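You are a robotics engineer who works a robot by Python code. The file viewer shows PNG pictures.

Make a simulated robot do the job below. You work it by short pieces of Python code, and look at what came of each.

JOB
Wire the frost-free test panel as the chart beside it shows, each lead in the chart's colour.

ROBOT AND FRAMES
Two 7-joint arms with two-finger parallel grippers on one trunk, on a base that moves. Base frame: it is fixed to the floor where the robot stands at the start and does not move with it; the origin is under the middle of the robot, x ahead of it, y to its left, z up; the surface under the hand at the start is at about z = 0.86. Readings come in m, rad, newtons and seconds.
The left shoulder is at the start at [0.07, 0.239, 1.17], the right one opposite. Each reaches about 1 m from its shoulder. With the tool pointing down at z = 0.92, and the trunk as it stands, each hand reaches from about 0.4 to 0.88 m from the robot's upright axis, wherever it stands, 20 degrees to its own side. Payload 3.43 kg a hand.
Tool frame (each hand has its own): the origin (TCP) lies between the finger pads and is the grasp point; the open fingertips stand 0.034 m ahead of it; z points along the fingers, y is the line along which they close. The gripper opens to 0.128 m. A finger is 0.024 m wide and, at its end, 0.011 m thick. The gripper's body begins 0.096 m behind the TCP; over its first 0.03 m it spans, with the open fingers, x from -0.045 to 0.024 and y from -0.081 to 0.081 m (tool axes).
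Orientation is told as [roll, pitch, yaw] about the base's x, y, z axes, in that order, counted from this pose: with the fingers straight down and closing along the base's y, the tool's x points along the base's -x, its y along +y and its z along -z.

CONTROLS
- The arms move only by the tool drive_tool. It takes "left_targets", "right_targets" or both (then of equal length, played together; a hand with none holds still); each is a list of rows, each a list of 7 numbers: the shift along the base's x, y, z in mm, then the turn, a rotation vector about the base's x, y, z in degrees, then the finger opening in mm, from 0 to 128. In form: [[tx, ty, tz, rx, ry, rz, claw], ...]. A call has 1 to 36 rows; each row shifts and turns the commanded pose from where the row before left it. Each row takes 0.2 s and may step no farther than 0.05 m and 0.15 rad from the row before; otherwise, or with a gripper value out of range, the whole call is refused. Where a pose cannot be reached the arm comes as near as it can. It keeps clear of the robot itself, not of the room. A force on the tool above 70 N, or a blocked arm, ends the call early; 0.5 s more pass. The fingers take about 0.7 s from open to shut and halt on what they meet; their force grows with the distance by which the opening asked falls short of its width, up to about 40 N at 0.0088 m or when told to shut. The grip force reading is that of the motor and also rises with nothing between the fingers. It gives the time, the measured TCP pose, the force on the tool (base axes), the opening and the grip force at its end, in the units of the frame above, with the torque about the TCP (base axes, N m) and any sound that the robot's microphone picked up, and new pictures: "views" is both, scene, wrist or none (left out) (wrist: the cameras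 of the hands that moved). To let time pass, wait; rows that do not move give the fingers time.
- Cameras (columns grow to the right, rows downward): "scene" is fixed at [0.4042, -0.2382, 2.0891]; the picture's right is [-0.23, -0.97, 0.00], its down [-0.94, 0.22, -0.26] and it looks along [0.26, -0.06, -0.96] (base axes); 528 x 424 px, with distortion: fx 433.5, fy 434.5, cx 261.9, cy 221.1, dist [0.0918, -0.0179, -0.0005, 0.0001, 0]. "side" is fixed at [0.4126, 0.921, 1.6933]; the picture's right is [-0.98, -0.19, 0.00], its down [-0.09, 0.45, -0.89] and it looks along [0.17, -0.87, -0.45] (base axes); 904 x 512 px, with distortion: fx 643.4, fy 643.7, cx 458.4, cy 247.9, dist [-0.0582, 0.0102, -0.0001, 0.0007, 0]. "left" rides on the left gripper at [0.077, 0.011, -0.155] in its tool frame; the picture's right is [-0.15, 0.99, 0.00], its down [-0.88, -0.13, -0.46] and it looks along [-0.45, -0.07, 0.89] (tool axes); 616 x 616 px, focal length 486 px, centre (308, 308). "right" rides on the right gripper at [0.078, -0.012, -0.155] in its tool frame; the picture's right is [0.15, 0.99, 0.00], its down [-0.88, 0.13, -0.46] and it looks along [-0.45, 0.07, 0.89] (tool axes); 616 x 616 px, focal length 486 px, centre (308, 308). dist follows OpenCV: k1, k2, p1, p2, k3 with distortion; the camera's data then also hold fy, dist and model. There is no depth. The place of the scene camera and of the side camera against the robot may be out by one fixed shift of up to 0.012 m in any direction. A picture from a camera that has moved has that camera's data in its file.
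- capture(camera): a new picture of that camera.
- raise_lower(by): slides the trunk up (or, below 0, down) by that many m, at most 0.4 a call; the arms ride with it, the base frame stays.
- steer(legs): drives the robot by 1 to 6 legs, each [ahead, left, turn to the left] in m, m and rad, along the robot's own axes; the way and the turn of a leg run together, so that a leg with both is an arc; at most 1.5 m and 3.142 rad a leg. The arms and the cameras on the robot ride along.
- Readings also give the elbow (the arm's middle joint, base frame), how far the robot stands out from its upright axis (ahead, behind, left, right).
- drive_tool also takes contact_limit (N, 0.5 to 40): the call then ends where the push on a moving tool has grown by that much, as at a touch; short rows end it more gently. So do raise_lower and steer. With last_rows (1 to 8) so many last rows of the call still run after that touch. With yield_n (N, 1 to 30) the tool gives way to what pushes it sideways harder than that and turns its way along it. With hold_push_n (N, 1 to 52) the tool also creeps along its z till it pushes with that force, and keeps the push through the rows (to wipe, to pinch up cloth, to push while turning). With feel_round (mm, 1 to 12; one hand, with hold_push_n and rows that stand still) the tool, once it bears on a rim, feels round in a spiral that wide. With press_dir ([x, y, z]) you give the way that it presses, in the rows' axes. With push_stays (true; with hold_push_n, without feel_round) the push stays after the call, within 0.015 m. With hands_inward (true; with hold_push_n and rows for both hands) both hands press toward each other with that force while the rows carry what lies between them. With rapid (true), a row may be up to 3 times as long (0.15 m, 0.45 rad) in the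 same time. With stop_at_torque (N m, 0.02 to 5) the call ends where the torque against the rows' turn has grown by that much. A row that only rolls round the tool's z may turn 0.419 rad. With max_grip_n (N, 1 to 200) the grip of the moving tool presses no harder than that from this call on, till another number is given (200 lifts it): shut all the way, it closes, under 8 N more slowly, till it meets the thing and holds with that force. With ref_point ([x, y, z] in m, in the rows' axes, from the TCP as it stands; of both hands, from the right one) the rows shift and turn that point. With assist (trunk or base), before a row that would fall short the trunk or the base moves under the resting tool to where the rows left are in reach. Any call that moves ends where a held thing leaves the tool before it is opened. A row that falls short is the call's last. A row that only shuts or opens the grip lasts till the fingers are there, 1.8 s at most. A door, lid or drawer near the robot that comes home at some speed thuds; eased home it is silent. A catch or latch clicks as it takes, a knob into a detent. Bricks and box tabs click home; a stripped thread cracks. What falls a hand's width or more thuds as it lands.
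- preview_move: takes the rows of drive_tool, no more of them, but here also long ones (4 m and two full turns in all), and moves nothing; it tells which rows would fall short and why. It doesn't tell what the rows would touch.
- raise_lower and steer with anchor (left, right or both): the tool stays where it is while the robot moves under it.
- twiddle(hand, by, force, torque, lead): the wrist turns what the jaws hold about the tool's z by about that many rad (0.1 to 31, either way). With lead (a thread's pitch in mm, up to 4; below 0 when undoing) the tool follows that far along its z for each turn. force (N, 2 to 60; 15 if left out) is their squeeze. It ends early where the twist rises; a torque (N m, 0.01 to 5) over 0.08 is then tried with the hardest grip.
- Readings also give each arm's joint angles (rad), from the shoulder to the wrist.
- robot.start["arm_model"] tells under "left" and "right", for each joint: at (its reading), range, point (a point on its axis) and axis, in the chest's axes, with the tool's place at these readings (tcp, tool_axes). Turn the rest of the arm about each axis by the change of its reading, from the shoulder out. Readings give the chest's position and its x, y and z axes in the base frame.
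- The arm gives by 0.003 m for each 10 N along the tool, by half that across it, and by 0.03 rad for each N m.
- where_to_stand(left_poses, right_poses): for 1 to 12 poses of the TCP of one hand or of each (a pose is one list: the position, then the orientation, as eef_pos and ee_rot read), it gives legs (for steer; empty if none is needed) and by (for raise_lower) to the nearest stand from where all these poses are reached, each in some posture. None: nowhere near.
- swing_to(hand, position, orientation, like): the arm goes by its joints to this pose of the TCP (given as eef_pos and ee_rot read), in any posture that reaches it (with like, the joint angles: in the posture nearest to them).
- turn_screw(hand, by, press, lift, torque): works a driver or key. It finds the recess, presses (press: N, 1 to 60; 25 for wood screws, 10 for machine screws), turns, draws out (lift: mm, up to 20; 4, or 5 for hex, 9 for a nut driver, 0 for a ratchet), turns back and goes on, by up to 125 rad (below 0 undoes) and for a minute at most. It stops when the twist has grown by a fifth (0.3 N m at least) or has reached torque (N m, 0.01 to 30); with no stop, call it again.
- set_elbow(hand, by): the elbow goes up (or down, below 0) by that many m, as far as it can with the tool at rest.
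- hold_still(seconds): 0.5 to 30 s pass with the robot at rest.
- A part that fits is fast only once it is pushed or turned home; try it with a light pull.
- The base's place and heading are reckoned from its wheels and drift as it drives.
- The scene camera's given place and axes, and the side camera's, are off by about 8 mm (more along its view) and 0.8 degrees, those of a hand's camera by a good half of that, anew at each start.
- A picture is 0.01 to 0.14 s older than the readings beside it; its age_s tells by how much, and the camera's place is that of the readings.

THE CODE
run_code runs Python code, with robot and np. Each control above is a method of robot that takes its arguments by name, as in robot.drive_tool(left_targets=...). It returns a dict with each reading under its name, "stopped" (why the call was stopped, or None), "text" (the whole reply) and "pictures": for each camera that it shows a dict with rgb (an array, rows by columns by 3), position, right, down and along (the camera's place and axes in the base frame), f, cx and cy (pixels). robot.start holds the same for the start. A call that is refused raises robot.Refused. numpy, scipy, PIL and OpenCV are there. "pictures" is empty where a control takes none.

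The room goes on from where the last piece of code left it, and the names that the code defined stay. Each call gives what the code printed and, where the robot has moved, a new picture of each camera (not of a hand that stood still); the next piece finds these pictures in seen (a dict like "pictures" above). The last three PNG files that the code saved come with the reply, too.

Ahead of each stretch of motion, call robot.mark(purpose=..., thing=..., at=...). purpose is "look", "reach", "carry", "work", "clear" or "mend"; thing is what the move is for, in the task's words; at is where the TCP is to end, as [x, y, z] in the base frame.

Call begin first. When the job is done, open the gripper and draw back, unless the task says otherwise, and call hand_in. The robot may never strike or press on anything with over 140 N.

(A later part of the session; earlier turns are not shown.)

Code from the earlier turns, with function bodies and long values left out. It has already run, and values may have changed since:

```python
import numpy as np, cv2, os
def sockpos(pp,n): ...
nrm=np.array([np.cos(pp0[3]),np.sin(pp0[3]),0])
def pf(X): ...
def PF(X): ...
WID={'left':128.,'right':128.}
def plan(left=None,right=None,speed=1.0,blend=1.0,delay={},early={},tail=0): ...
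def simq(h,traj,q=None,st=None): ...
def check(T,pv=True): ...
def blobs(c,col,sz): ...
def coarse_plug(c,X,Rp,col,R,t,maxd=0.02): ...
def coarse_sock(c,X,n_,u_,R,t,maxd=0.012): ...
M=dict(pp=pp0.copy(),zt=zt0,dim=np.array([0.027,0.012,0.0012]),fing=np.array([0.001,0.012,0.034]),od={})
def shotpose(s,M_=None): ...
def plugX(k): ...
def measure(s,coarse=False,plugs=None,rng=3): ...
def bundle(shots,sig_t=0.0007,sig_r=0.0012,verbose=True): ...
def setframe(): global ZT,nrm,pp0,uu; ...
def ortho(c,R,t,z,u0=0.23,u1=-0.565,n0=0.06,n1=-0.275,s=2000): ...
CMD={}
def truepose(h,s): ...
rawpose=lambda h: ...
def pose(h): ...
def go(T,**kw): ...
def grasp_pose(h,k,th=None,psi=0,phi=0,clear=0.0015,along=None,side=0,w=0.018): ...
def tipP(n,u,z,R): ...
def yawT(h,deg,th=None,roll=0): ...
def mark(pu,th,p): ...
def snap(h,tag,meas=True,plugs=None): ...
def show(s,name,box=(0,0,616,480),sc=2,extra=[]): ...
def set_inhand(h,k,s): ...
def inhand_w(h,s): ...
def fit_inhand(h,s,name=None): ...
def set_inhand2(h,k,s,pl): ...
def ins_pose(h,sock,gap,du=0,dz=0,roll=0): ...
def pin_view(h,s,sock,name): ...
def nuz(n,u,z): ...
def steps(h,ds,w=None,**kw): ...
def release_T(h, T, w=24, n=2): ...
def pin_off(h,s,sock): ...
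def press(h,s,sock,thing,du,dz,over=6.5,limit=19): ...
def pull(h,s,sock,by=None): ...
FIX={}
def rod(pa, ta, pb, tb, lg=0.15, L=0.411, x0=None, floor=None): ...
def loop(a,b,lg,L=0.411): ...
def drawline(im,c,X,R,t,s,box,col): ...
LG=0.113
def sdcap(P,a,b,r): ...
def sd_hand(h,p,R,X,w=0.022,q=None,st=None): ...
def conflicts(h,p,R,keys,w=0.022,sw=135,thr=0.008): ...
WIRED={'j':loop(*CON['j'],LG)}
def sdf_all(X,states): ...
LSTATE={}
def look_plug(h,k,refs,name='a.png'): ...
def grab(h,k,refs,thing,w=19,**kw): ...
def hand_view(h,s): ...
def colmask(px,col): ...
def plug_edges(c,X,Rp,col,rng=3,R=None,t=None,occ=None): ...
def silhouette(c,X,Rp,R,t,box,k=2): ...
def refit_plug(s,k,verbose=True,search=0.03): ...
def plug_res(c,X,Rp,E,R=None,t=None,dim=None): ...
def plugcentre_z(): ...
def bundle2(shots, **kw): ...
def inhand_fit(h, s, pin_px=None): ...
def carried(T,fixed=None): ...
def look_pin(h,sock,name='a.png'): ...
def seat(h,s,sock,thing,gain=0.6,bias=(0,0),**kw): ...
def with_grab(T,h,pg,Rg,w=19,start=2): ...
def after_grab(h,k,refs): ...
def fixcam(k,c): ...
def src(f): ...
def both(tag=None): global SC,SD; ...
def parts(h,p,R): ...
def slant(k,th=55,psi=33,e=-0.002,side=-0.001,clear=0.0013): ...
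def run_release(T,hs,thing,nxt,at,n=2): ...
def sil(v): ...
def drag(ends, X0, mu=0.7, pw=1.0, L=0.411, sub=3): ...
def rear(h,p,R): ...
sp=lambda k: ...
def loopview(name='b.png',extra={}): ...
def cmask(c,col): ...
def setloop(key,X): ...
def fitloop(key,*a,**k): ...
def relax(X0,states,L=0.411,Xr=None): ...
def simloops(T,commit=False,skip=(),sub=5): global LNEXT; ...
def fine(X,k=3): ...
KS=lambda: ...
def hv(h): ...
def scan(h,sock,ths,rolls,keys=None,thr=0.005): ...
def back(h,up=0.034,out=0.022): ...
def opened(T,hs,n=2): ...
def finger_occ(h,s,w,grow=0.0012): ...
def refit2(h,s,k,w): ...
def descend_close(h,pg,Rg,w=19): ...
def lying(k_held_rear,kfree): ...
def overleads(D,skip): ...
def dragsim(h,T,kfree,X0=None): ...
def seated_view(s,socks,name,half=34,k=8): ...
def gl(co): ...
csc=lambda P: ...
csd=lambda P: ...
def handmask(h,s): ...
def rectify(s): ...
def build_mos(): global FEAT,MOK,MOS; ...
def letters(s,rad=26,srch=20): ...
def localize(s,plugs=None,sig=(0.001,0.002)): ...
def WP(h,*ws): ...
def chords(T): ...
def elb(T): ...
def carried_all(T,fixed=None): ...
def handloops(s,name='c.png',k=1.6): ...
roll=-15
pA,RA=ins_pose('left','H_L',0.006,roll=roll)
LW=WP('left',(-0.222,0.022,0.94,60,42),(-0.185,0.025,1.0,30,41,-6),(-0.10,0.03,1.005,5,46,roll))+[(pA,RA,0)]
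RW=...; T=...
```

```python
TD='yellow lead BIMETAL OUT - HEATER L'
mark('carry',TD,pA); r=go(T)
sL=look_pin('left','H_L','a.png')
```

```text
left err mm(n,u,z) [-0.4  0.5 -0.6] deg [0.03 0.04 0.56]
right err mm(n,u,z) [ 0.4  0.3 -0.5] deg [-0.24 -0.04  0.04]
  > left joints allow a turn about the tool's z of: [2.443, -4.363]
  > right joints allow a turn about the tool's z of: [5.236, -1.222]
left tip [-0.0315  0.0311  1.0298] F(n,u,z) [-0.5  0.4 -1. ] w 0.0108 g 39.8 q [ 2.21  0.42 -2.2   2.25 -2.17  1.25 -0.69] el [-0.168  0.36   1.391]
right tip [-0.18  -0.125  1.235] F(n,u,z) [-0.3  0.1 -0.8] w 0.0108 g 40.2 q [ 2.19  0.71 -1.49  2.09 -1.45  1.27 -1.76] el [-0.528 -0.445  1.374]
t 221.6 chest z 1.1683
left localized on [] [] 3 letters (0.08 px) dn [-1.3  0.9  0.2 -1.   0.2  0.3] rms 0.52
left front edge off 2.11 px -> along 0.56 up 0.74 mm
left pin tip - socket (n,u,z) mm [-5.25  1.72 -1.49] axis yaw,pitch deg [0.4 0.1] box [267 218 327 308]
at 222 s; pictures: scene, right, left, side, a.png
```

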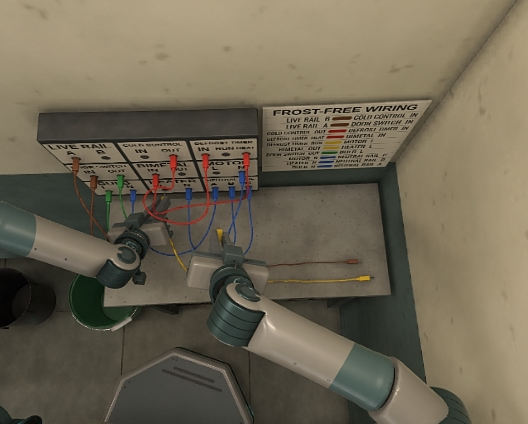

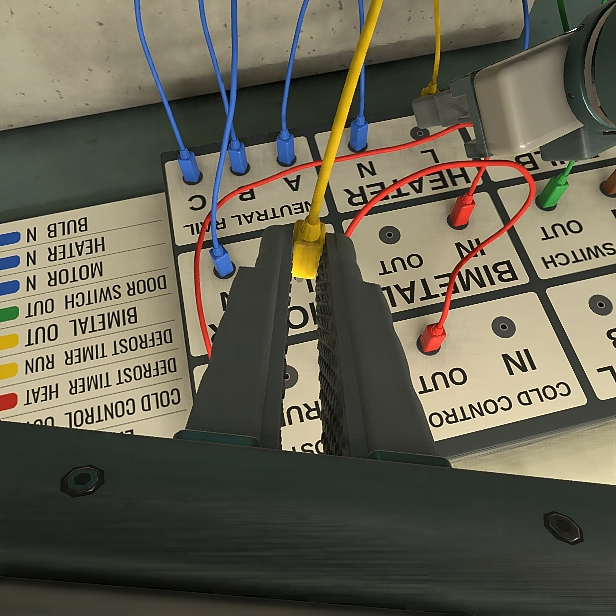

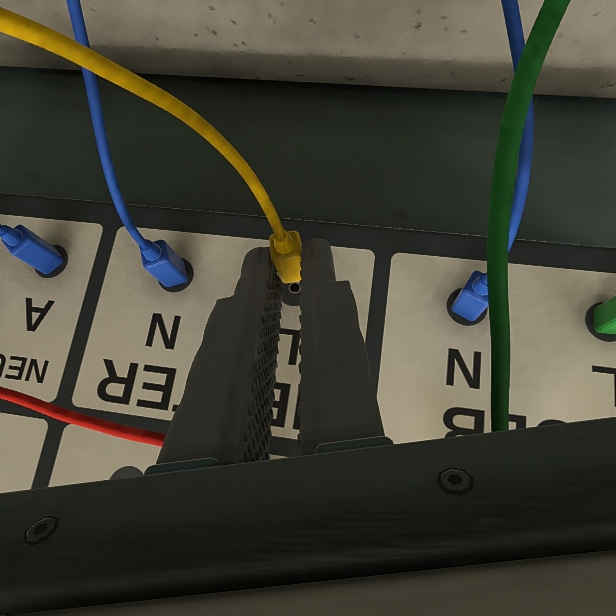

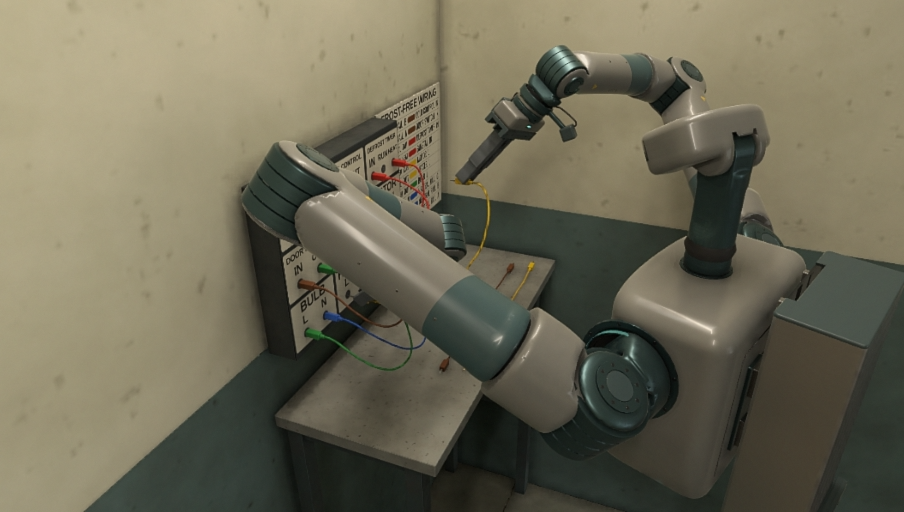

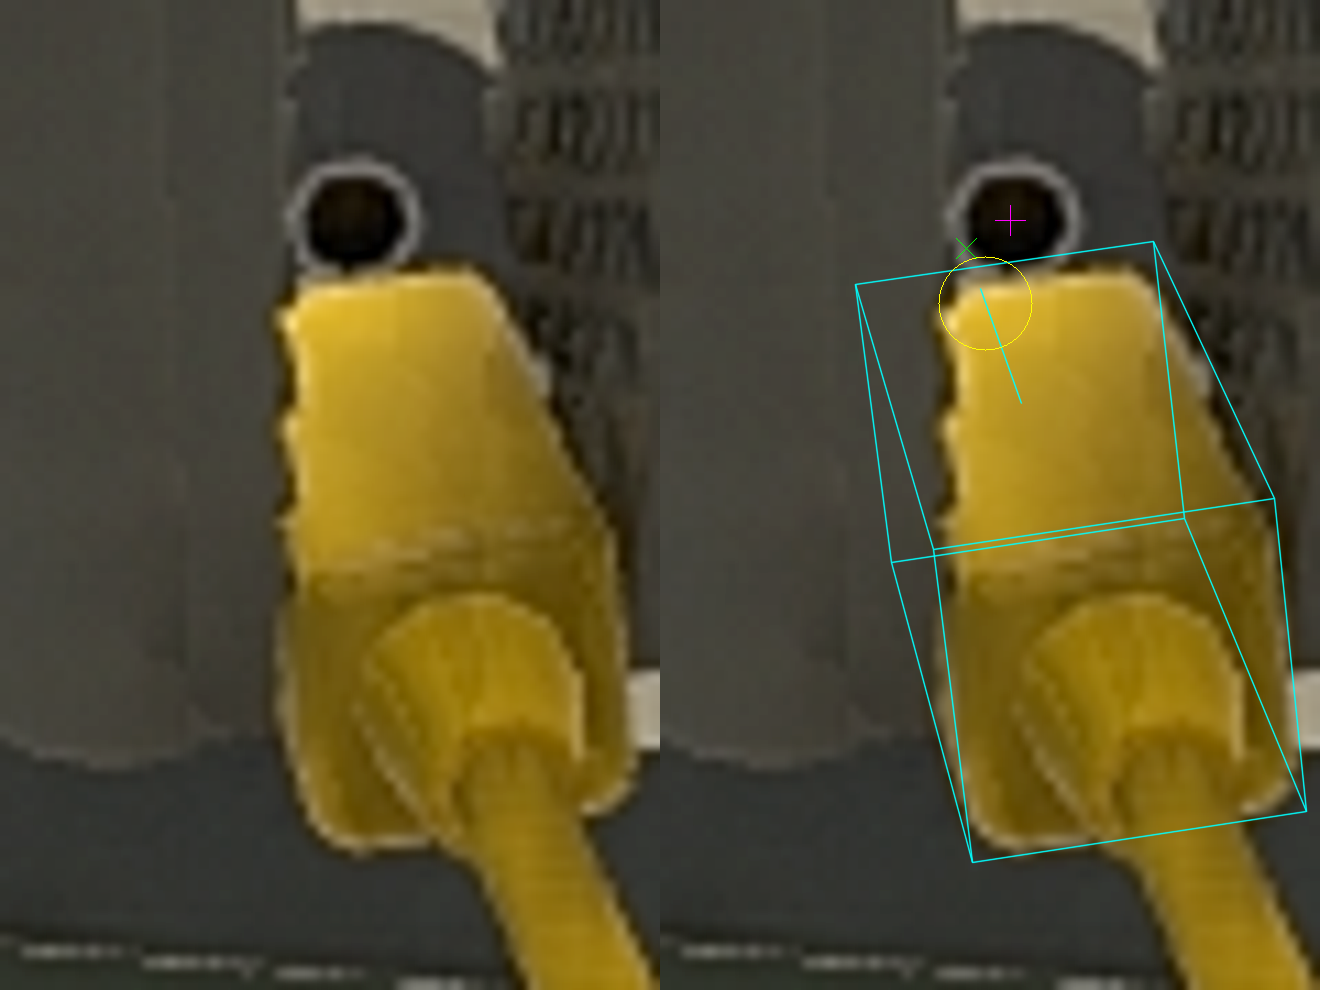

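```python
s3=seat('left',sL,'H_L',TD,gain=0.75,bias=(0.1,0.4))
```

```text
left err mm(n,u,z) [-6.  -2.   1.2] deg [ 0.13  0.66 -0.33]
  > left joints allow a turn about the tool's z of: [2.443, -4.538]
  > heard: snap
left tip [-0.0055  0.0315  1.0296] F(n,u,z) [-10.9   2.    2. ] w 0.0108 g 39.9 q [ 2.2   0.44 -2.21  2.19 -2.16  1.21 -0.76] el [-0.163  0.369  1.387]
t 223.9 chest z 1.1683
left localized on [] [] 8 letters (0.05 px) dn [-0.   0.2  0.1  1.  -0.3 -0.2] rms 0.16
depth [13.79 -0.16  0.28]
left err mm(n,u,z) [ 1.  -2.2  0.8] deg [-0.08  0.19  0.07]
  > left joints allow a turn about the tool's z of: [2.443, -4.363]
left tip [-0.0129  0.0315  1.0296] F(n,u,z) [3.1 1.7 0.2] w 0.0108 g 39.8 q [ 2.2   0.43 -2.2   2.2  -2.17  1.23 -0.74] el [-0.162  0.365  1.39 ]
t 224.9 chest z 1.1684
left localized on [] [] 6 letters (0.06 px) dn [-0.5  1.1 -0.8 -0.6  0.7  0.7] rms 0.39
depth after pull [13.77 -0.1   0.36]
at 225 s; pictures: scene, left, side
```

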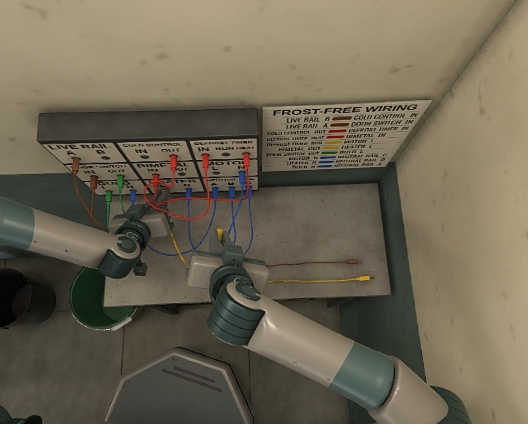

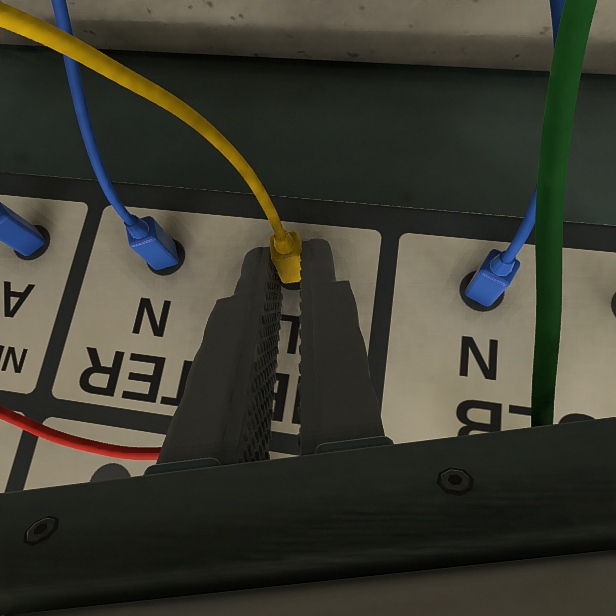

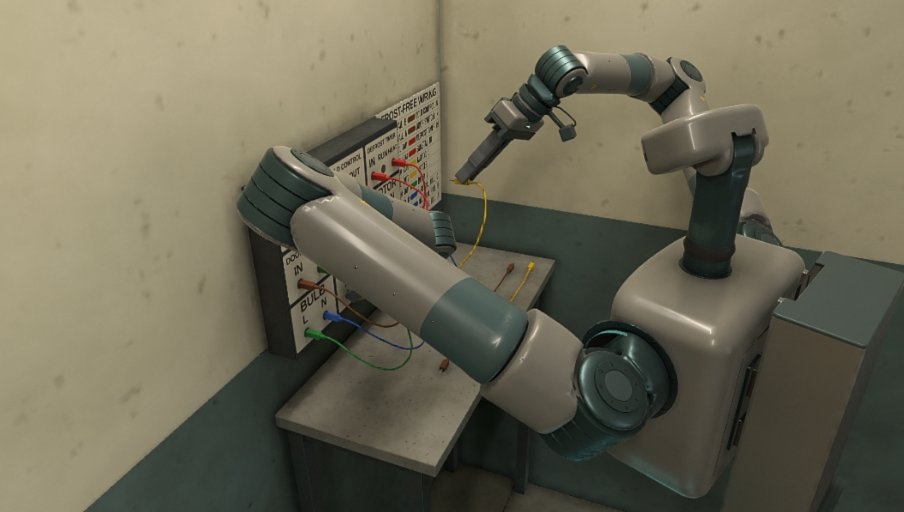

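```python
print({k:np.round(PF(X)[::3],3).tolist() for k,X in WIRED.items() if k in 'jg'})
print(LSTATE.keys())
both(); loopview('b.png')
scan('right','BM_OUT',[38],[-30,-15,0,15,30,45])
p,R=pose('left'); print(pf(p+0.034*R[:,2]))
```

```text
{'j': [[-0.028, -0.03, 1.226], [-0.069, -0.014, 1.2], [-0.083, 0.033, 1.167], [-0.135, 0.018, 1.153], [-0.147, -0.041, 1.163], [-0.12, -0.088, 1.189], [-0.068, -0.097, 1.22]], 'g': [[-0.028, 0.03, 1.126], [-0.085, 0.036, 1.109], [-0.079, -0.015, 1.089], [-0.068, -0.075, 1.085], [-0.066, -0.133, 1.103], [-0.067, -0.18, 1.142], [-0.051, -0.185, 1.196]]}
dict_keys([])
BM_OUT r 38 -30 [0.41 0.33] j:fing-11
BM_OUT r 38 -15 [0.54 0.28] j:fing-11
BM_OUT r 38 0 [0.65 0.24] j:fing-8
BM_OUT r 38 15 [0.75 0.2 ] j:fing0
BM_OUT r 38 30 [0.73 0.17] j:fing-1
BM_OUT r 38 45 [0.72 0.14] j:body-2
[-0.0133  0.0309  1.0301]
at 225 s; pictures: b.png
```

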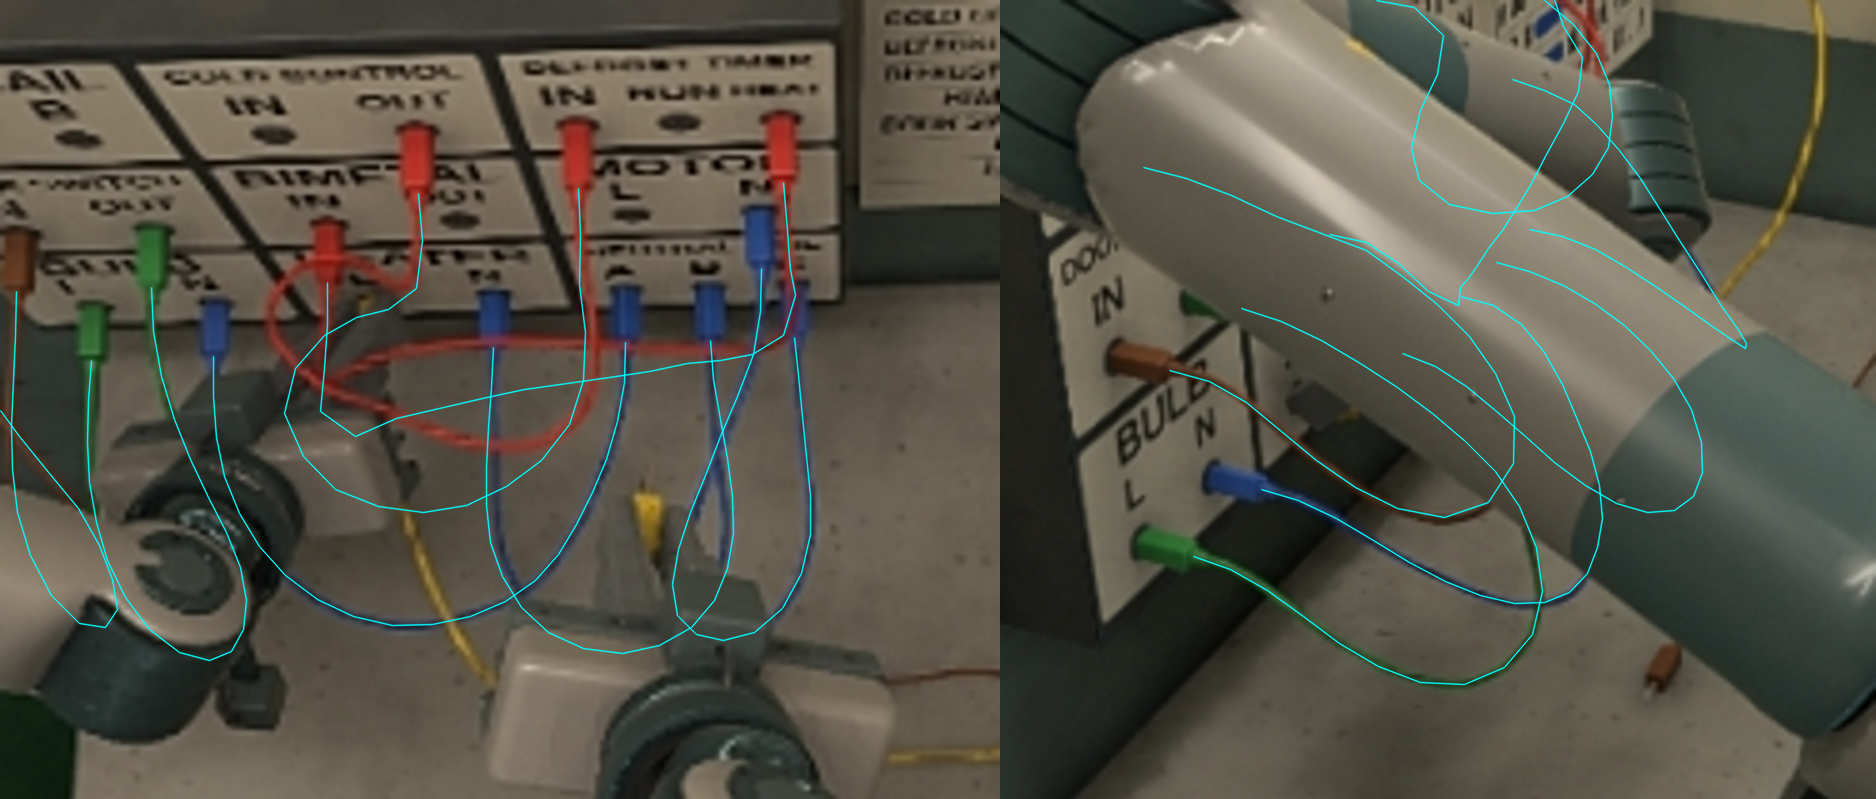

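```python
def heldloop(hfree,sock):
    e=[sockpos(M['pp'],sock)-0.028*nrm,-nrm]+list(rear(hfree,*pose(hfree)))
    return rod(*e,LG,0.411)
Xd=heldloop('right','H_L'); print(np.round(PF(Xd)[::2],3).tolist())
def gap_to(h,T,X,skip=3):
    out=[]
    Q=simq(h,T[h]); F=fine(X)[skip:]
    for (p,R,w),q in zip(T[h],Q):
        D=sd_hand(h,p,R,F,max(w,12)/1000,q); b=min(D,key=lambda a:D[a].min()); out.append('%s%d'%(b[0],D[b].min()*1000))
    return ' '.join(out)
WID['left']=23
for wps in [ [(-0.11,0.04,1.065,0,42,-12),(-0.20,0.07,1.06,25,30,0),(-0.235,0.12,1.04,55,24,0)],
             [(-0.12,0.04,1.06,5,40,-10),(-0.21,0.06,1.06,30,28,0),(-0.24,0.11,1.04,55,24,0)]]:
    T=opened(plan(left=[back('left',0.022,0.028)]+WP('left',*wps),speed=0.8),['left'])
    check(T,False); simloops(T,skip=('j','g')); print(gap_to('left',T,Xd))
loopview('b.png',{'d':Xd})
```

```text
[[-0.028, 0.03, 1.026], [-0.069, 0.026, 1.027], [-0.108, 0.015, 1.031], [-0.145, -0.0, 1.042], [-0.178, -0.017, 1.059], [-0.206, -0.036, 1.083], [-0.228, -0.055, 1.112], [-0.241, -0.073, 1.146], [-0.243, -0.092, 1.182], [-0.228, -0.11, 1.216], [-0.194, -0.122, 1.232]]
left rows 17 {'h_panel': 29} jointmargin 0.17 (j4) qend [ 2.37  0.26 -2.06  2.23 -1.1   1.39 -0.19]
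arm-arm min 62 mm at row 12; tips apart max 0.317
 loop e min gap 11 mm, max push 0 mm, end [0. 0. 0.] 
 loop h min gap 0 mm, max push 5 mm, end [-0.  2. -1.] 3:l.body/0 4:l.body/4 5:l.body/3
f15 f15 f15 f14 f17 f25 f26 f27 f33 f43 f54 b57 b60 b66 b72 b79 b84 b85
left rows 16 {'h_panel': 29} jointmargin 0.21 (j4) qend [ 2.35  0.24 -2.04  2.22 -1.1   1.4  -0.18]
arm-arm min 49 mm at row 11; tips apart max 0.310
 loop e min gap 11 mm, max push 0 mm, end [0. 0. 0.] 
 loop h min gap 0 mm, max push 5 mm, end [-0.  2. -1.] 3:l.body/0 4:l.body/3
f15 f15 f15 f14 f16 f22 f21 f22 f29 f38 b45 b48 b53 b61 b69 b75 b77
at 225 s; pictures: b.png
```

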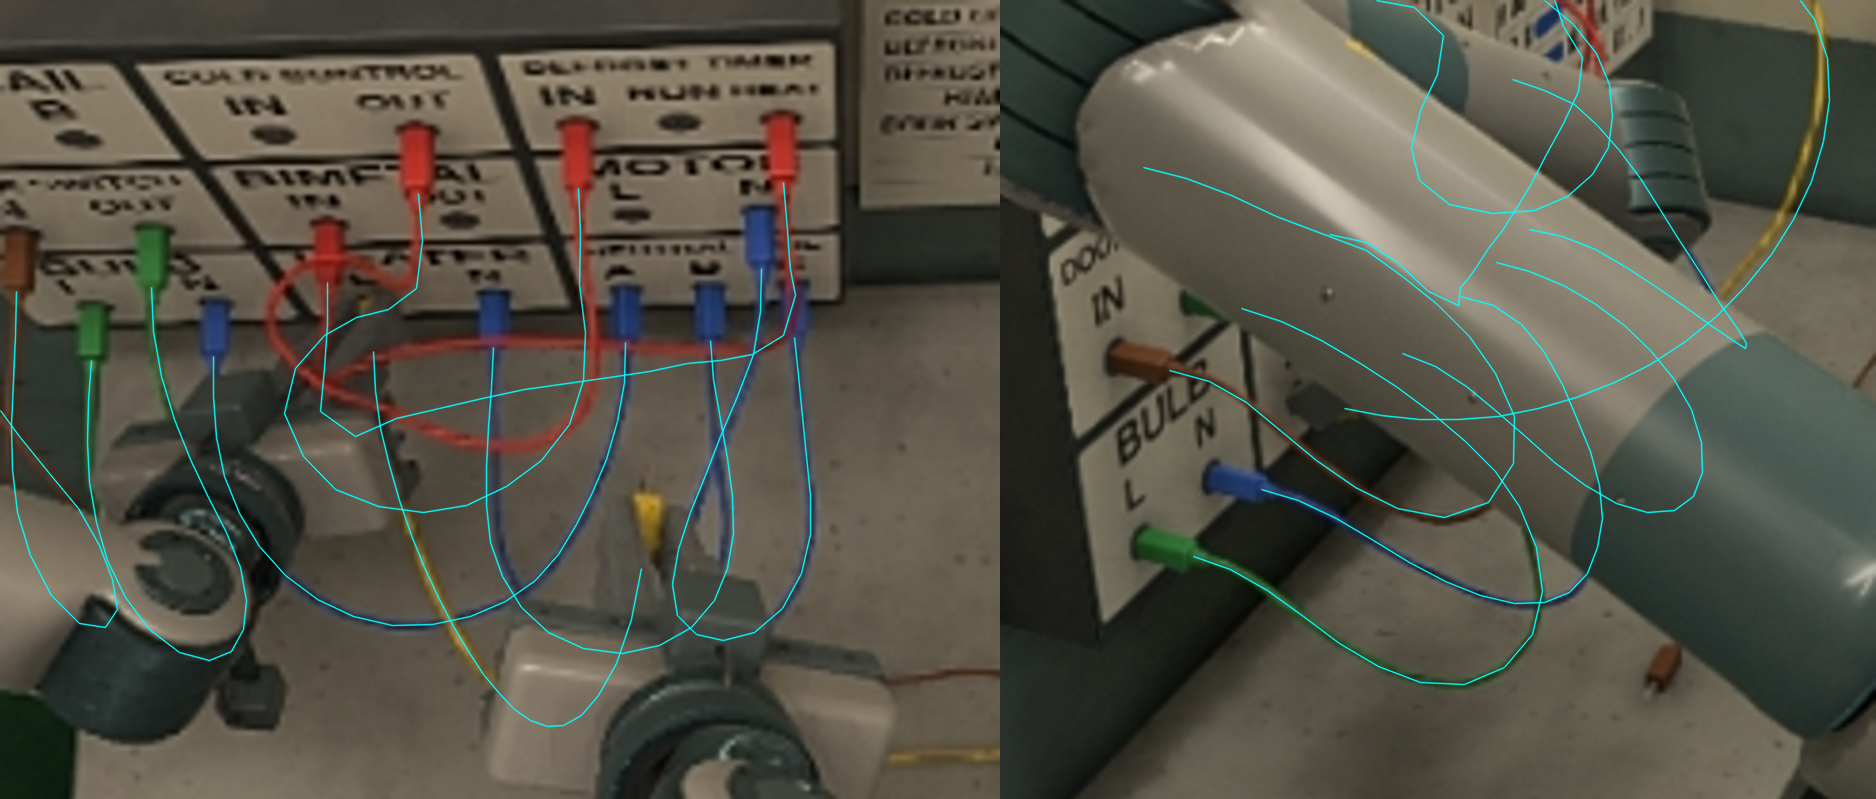

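```python
wps=[(-0.11,0.037,1.065,0,42,-12),(-0.20,0.07,1.06,25,30,0),(-0.235,0.12,1.04,55,24,0)]
T=opened(plan(left=[back('left',0.022,0.028)]+WP('left',*wps),speed=0.8),['left'])
check(T,True)
mark('clear',TD,T['left'][-1][0]); r=go(T)
both(); loopview('b.png')
sR=snap('right','wait_d',meas=False); localize(sR); handloops(sR)
```

```text
left rows 17 {'h_panel': 29} jointmargin 0.18 (j4) qend [ 2.37  0.26 -2.06  2.23 -1.1   1.39 -0.19]
arm-arm min 62 mm at row 12; tips apart max 0.317
preview: every row is in reach
left err mm(n,u,z) [-0.5 -3.   0.3] deg [-0.12  0.2  -0.06]
  > left joints allow a turn about the tool's z of: [2.967, -3.665]
left tip [-0.235  0.12   1.04 ] F(n,u,z) [ 0.   0.4 -0.9] w 0.0228 g 0.0 q [ 2.38  0.26 -2.06  2.24 -1.09  1.38 -0.19] el [-0.222  0.308  1.461]
t 228.8 chest z 1.1685
right localized on ['BM_OUT', 'LR_B', 'CC_IN', 'DT_RUN'] [] 14 letters (0.06 px) dn [-0.1  0.6  0.3 -0.  -0.8  0.1] rms 0.18
at 229 s; pictures: scene, left, side, b.png, c.png
```

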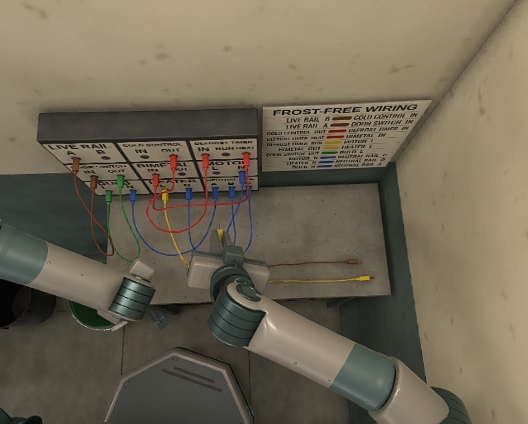

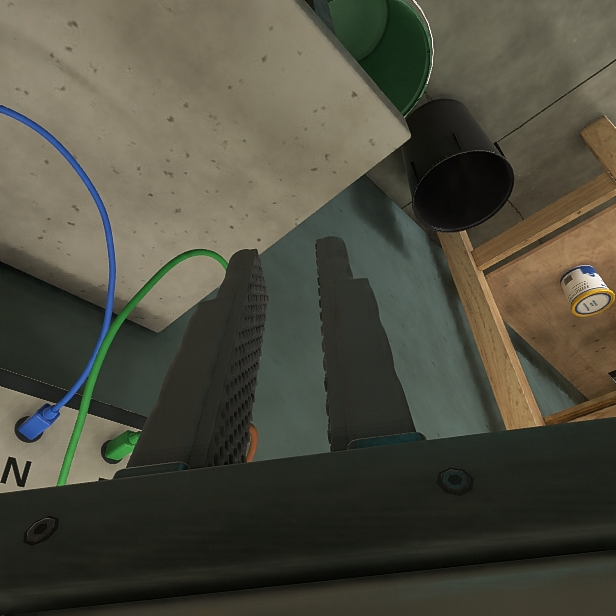

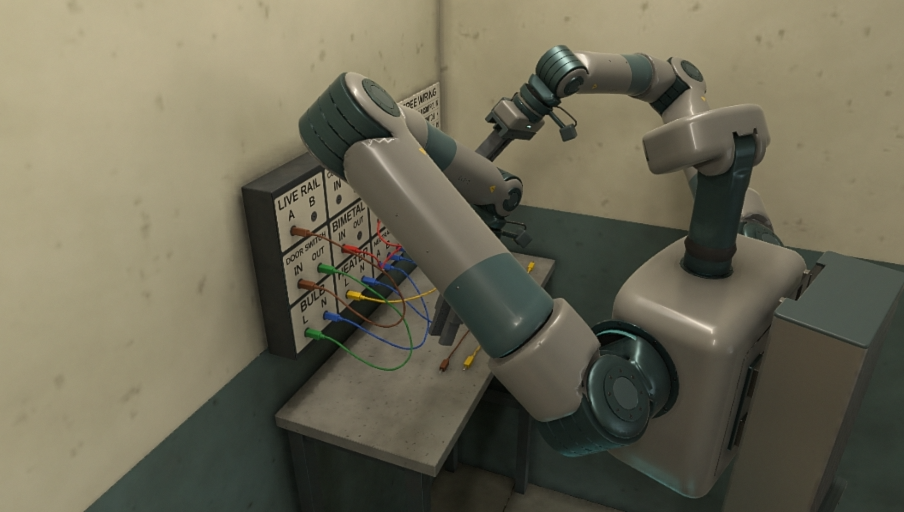

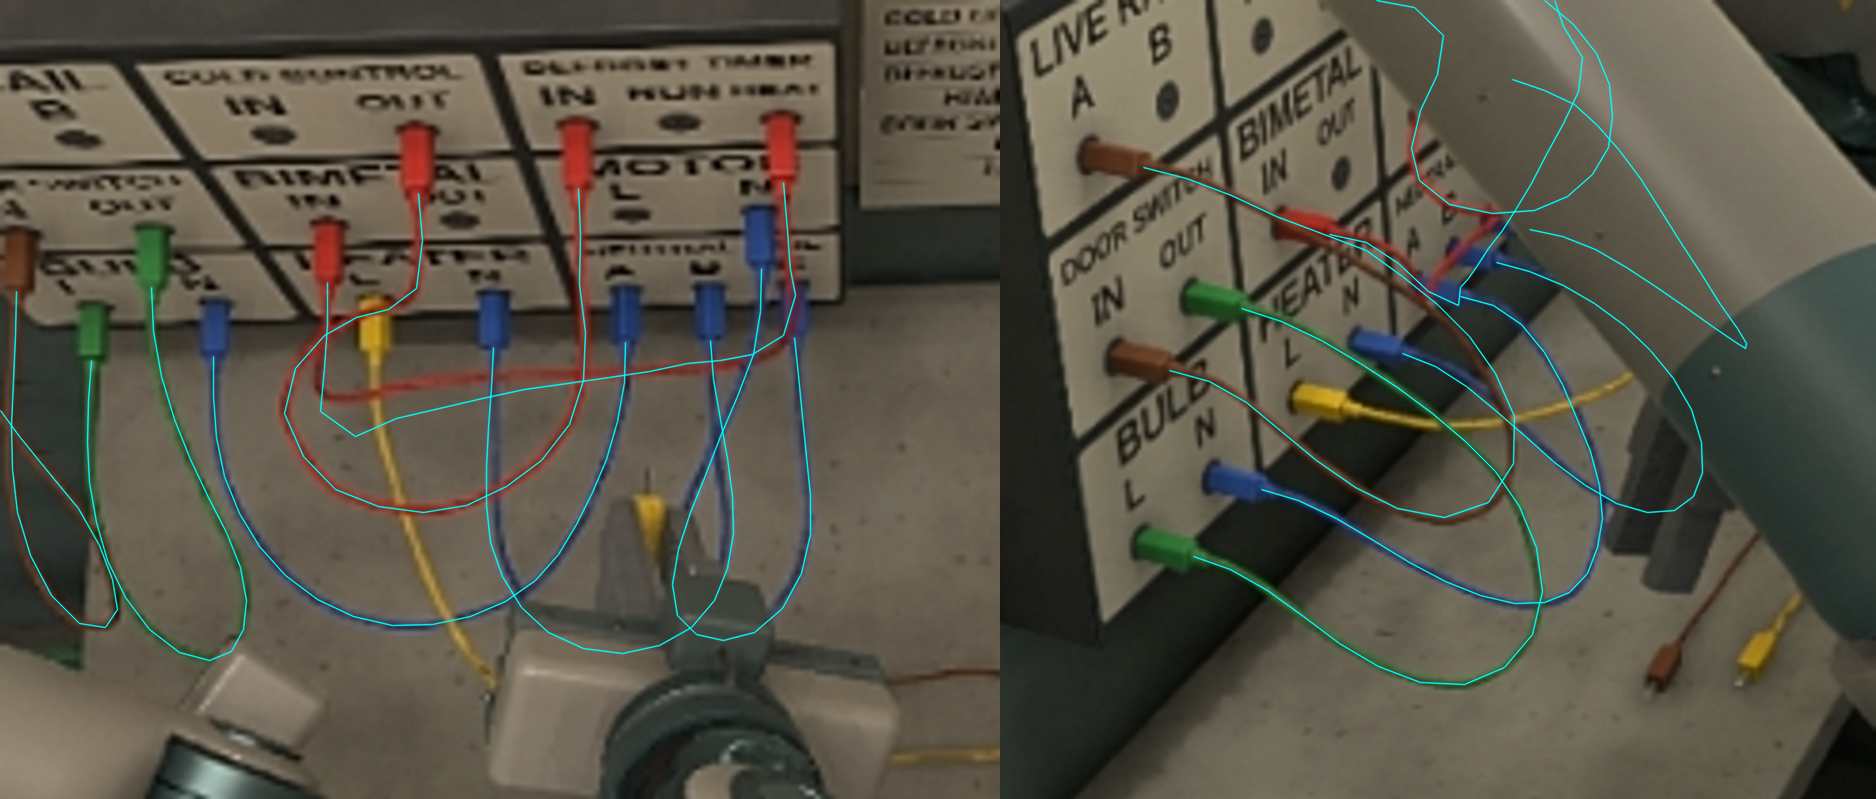

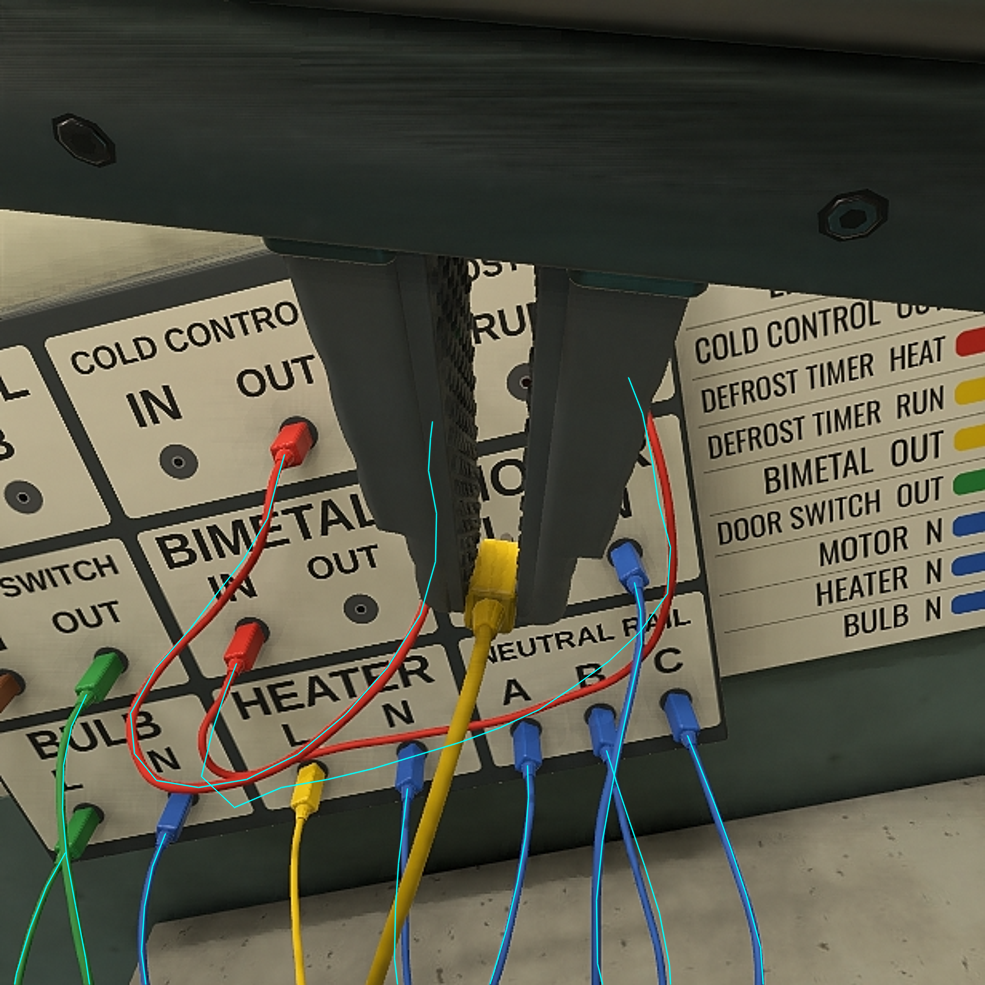

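```python
V=[(SC,*FIX['scene']),(SD,*FIX['side']),(sR['c'],*shotpose(sR))]
fitloop('g',V,[],0.012); fitloop('j',V,[],0.006)
loopview('b.png'); handloops(sR)
inhand_fit('right',sR); CMD['right']=truepose('right',sR)
for roll in (12,16,20,24):
    pB,RB=ins_pose('right','BM_OUT',0.006,roll=roll)
    T=plan(right=WP('right',(-0.125,-0.075,1.235,-4,38,roll),(-0.085,-0.048,1.19,0,38,roll),(-0.05,-0.032,1.136,0,38,roll))+[(pB,RB)],speed=0.6)
    print('roll',roll); check(T,False); simloops(T); print(gap_to('right',T,WIRED['j'],0))
    pC,RC=ins_pose('right','BM_OUT',-0.014,roll=roll); print(conflicts('right',pC,RC,KS(),0.012),'|',conflicts('right',pC,RC,KS(),0.022))
```

```text
g moved up to 13 mm; out to n -0.082, low z 1.092, u -0.187..0.038
j moved up to 2 mm; out to n -0.147, low z 1.153, u -0.098..0.039
right front edge off 1.08 px -> along 0.35 up 0.31 mm
roll 12
right rows 11 {'h_panel': 45, 'a_rwall': 53} jointmargin 0.43 (j4) qend [ 1.98  0.36 -1.64  1.81 -1.73  1.11 -1.86]
arm-arm min 35 mm at row 8; tips apart max 0.316
 loop j min gap 8 mm, max push 0 mm, end [0. 0. 0.] 
f79 f74 f63 f48 f31 f15 f18 f13 f13 f12 f10 f8
j:fing0 | j:fing-2
roll 16
right rows 11 {'h_panel': 45, 'a_rwall': 53} jointmargin 0.43 (j4) qend [ 1.95  0.39 -1.62  1.82 -1.72  1.07 -1.85]
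arm-arm min 43 mm at row 8; tips apart max 0.316
 loop j min gap 12 mm, max push 0 mm, end [0. 0. 0.] 
f79 f74 f63 f48 f29 f15 f18 f14 f14 f15 f13 f12
j:fing6 | j:fing1
roll 20
right rows 10 {'h_panel': 45, 'a_rwall': 53} jointmargin 0.43 (j4) qend [ 1.93  0.42 -1.6   1.82 -1.71  1.02 -1.84]
arm-arm min 50 mm at row 6; tips apart max 0.316
 loop j min gap 14 mm, max push 0 mm, end [0. 0. 0.] 
f79 f73 f60 f42 f21 f16 f14 f15 f15 f15 f14
j:body7 | j:fing7
roll 24
right rows 10 {'h_panel': 45, 'a_rwall': 53} jointmargin 0.43 (j4) qend [ 1.9   0.45 -1.59  1.83 -1.7   0.98 -1.83]
arm-arm min 55 mm at row 6; tips apart max 0.316
 loop j min gap 8 mm, max push 0 mm, end [0. 0. 0.] 
f79 f73 f60 f40 f20 f16 f14 f14 f11 f9 f8
j:body5 | j:fing1
at 229 s; pictures: b.png, c.png
```

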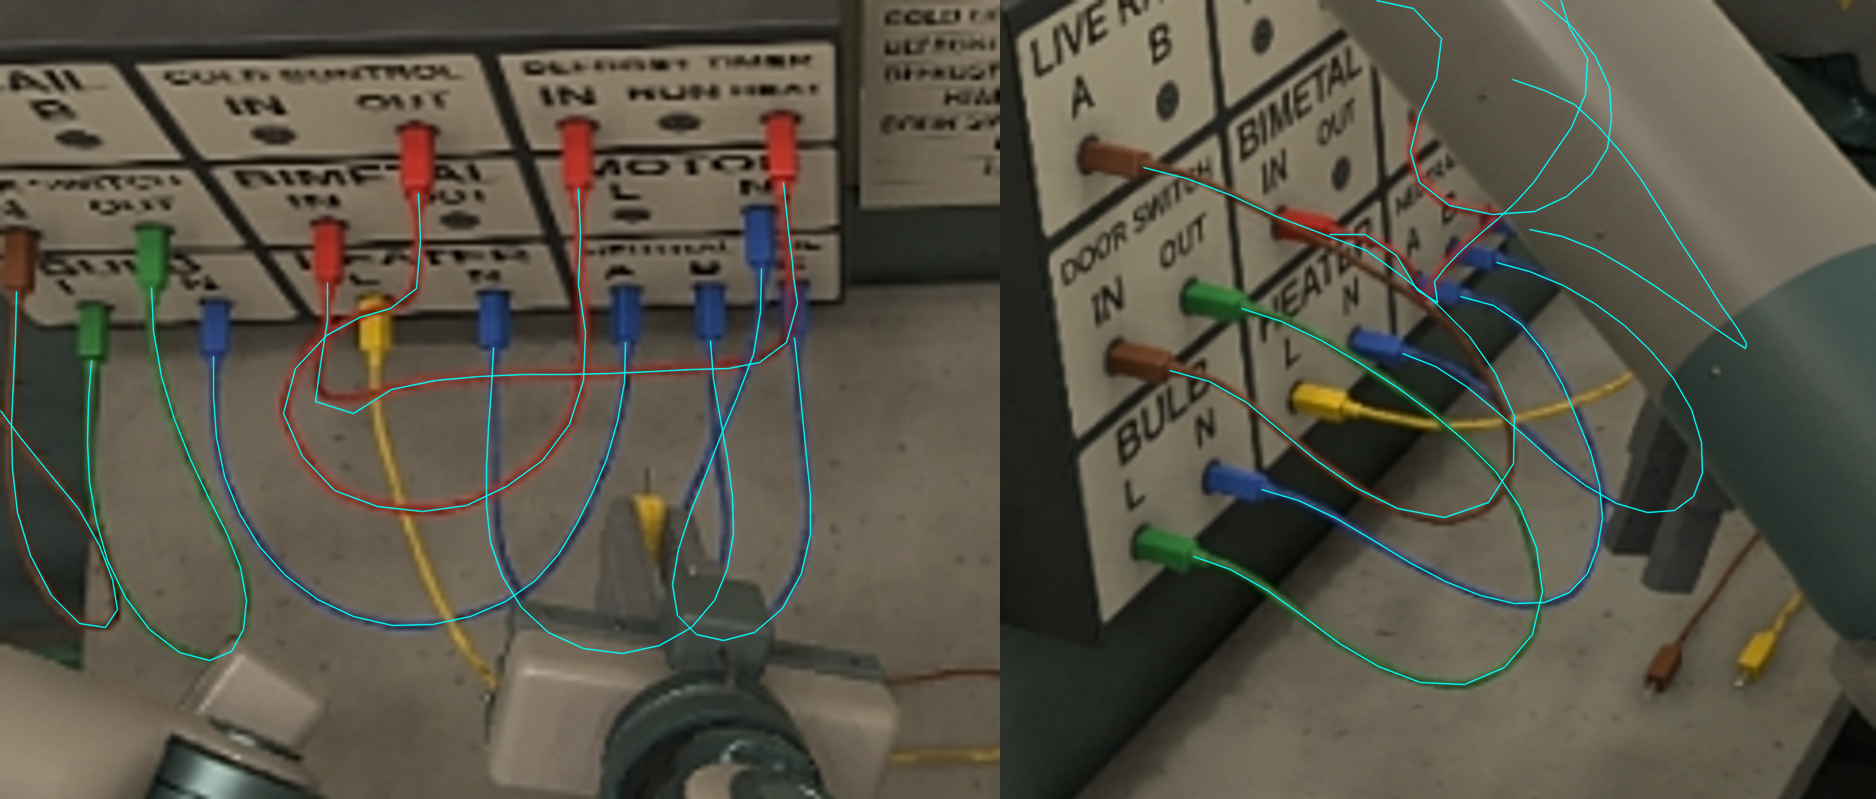

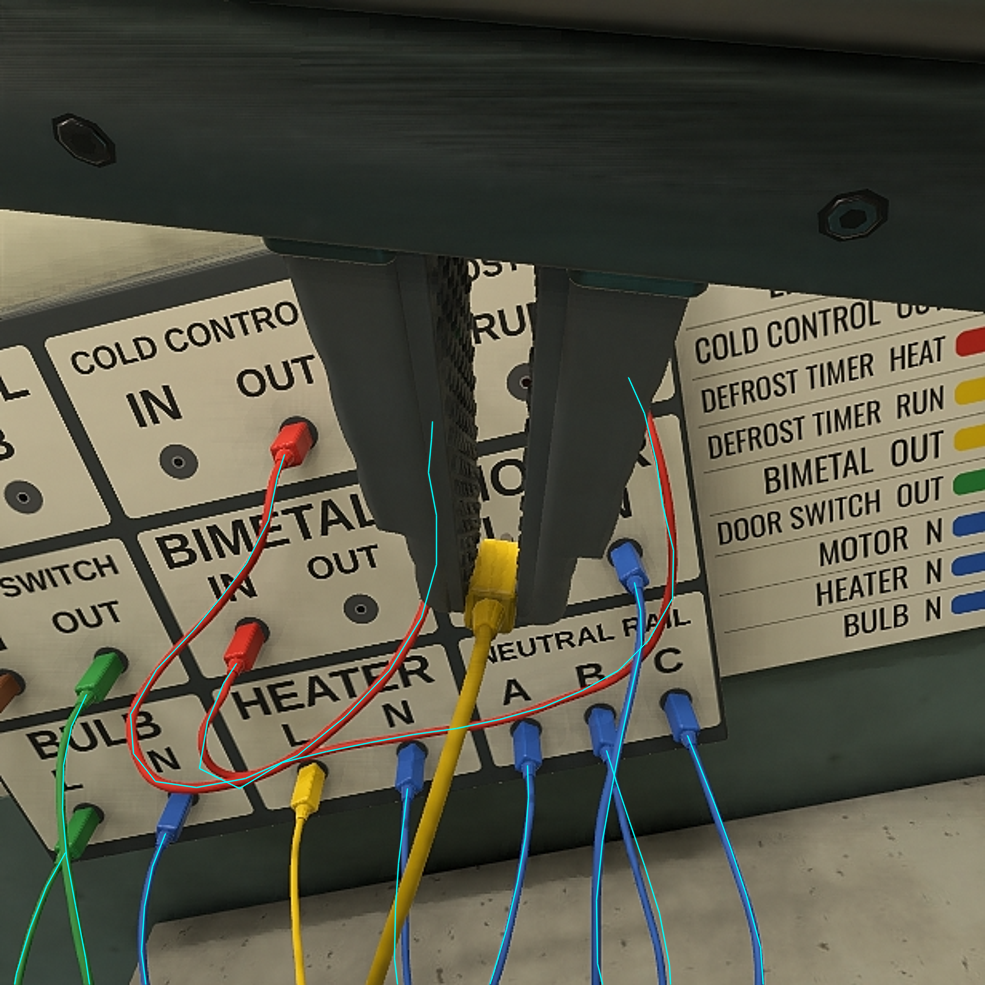

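```python
roll=20
pB,RB=ins_pose('right','BM_OUT',0.006,roll=roll)
T=plan(right=WP('right',(-0.125,-0.075,1.235,-4,38,roll),(-0.085,-0.048,1.19,0,38,roll),(-0.05,-0.032,1.136,0,38,roll))+[(pB,RB)],speed=0.5)
check(T,True)
mark('carry',TD,pB); r=go(T)
sR=look_pin('right','BM_OUT','a.png')
```

```text
right rows 12 {'h_panel': 45, 'a_rwall': 53} jointmargin 0.43 (j4) qend [ 1.93  0.42 -1.6   1.82 -1.71  1.02 -1.84]
arm-arm min 49 mm at row 7; tips apart max 0.316
preview: every row is in reach
right err mm(n,u,z) [-1.6 -0.3  0.8] deg [-0.26 -0.3   0.08]
  > right joints allow a turn about the tool's z of: [4.887, -1.047]
right tip [-0.0343 -0.0314  1.1295] F(n,u,z) [-1.2 -0.4 -0.2] w 0.0108 g 40.0 q [ 1.94  0.42 -1.61  1.85 -1.72  1.02 -1.82] el [-0.397 -0.382  1.311]
t 231.7 chest z 1.1687
right localized on ['M_L'] [] 20 letters (0.10 px) dn [-0.3  0.6 -0.2  0.8  0.8 -0.3] rms 0.26
right front edge off 1.38 px -> along 0.45 up 0.40 mm
right pin tip - socket (n,u,z) mm [-6.33  0.59 -0.3 ] axis yaw,pitch deg [0.1 0.3] box [269 218 329 308]
at 232 s; pictures: scene, right, side, a.png
```

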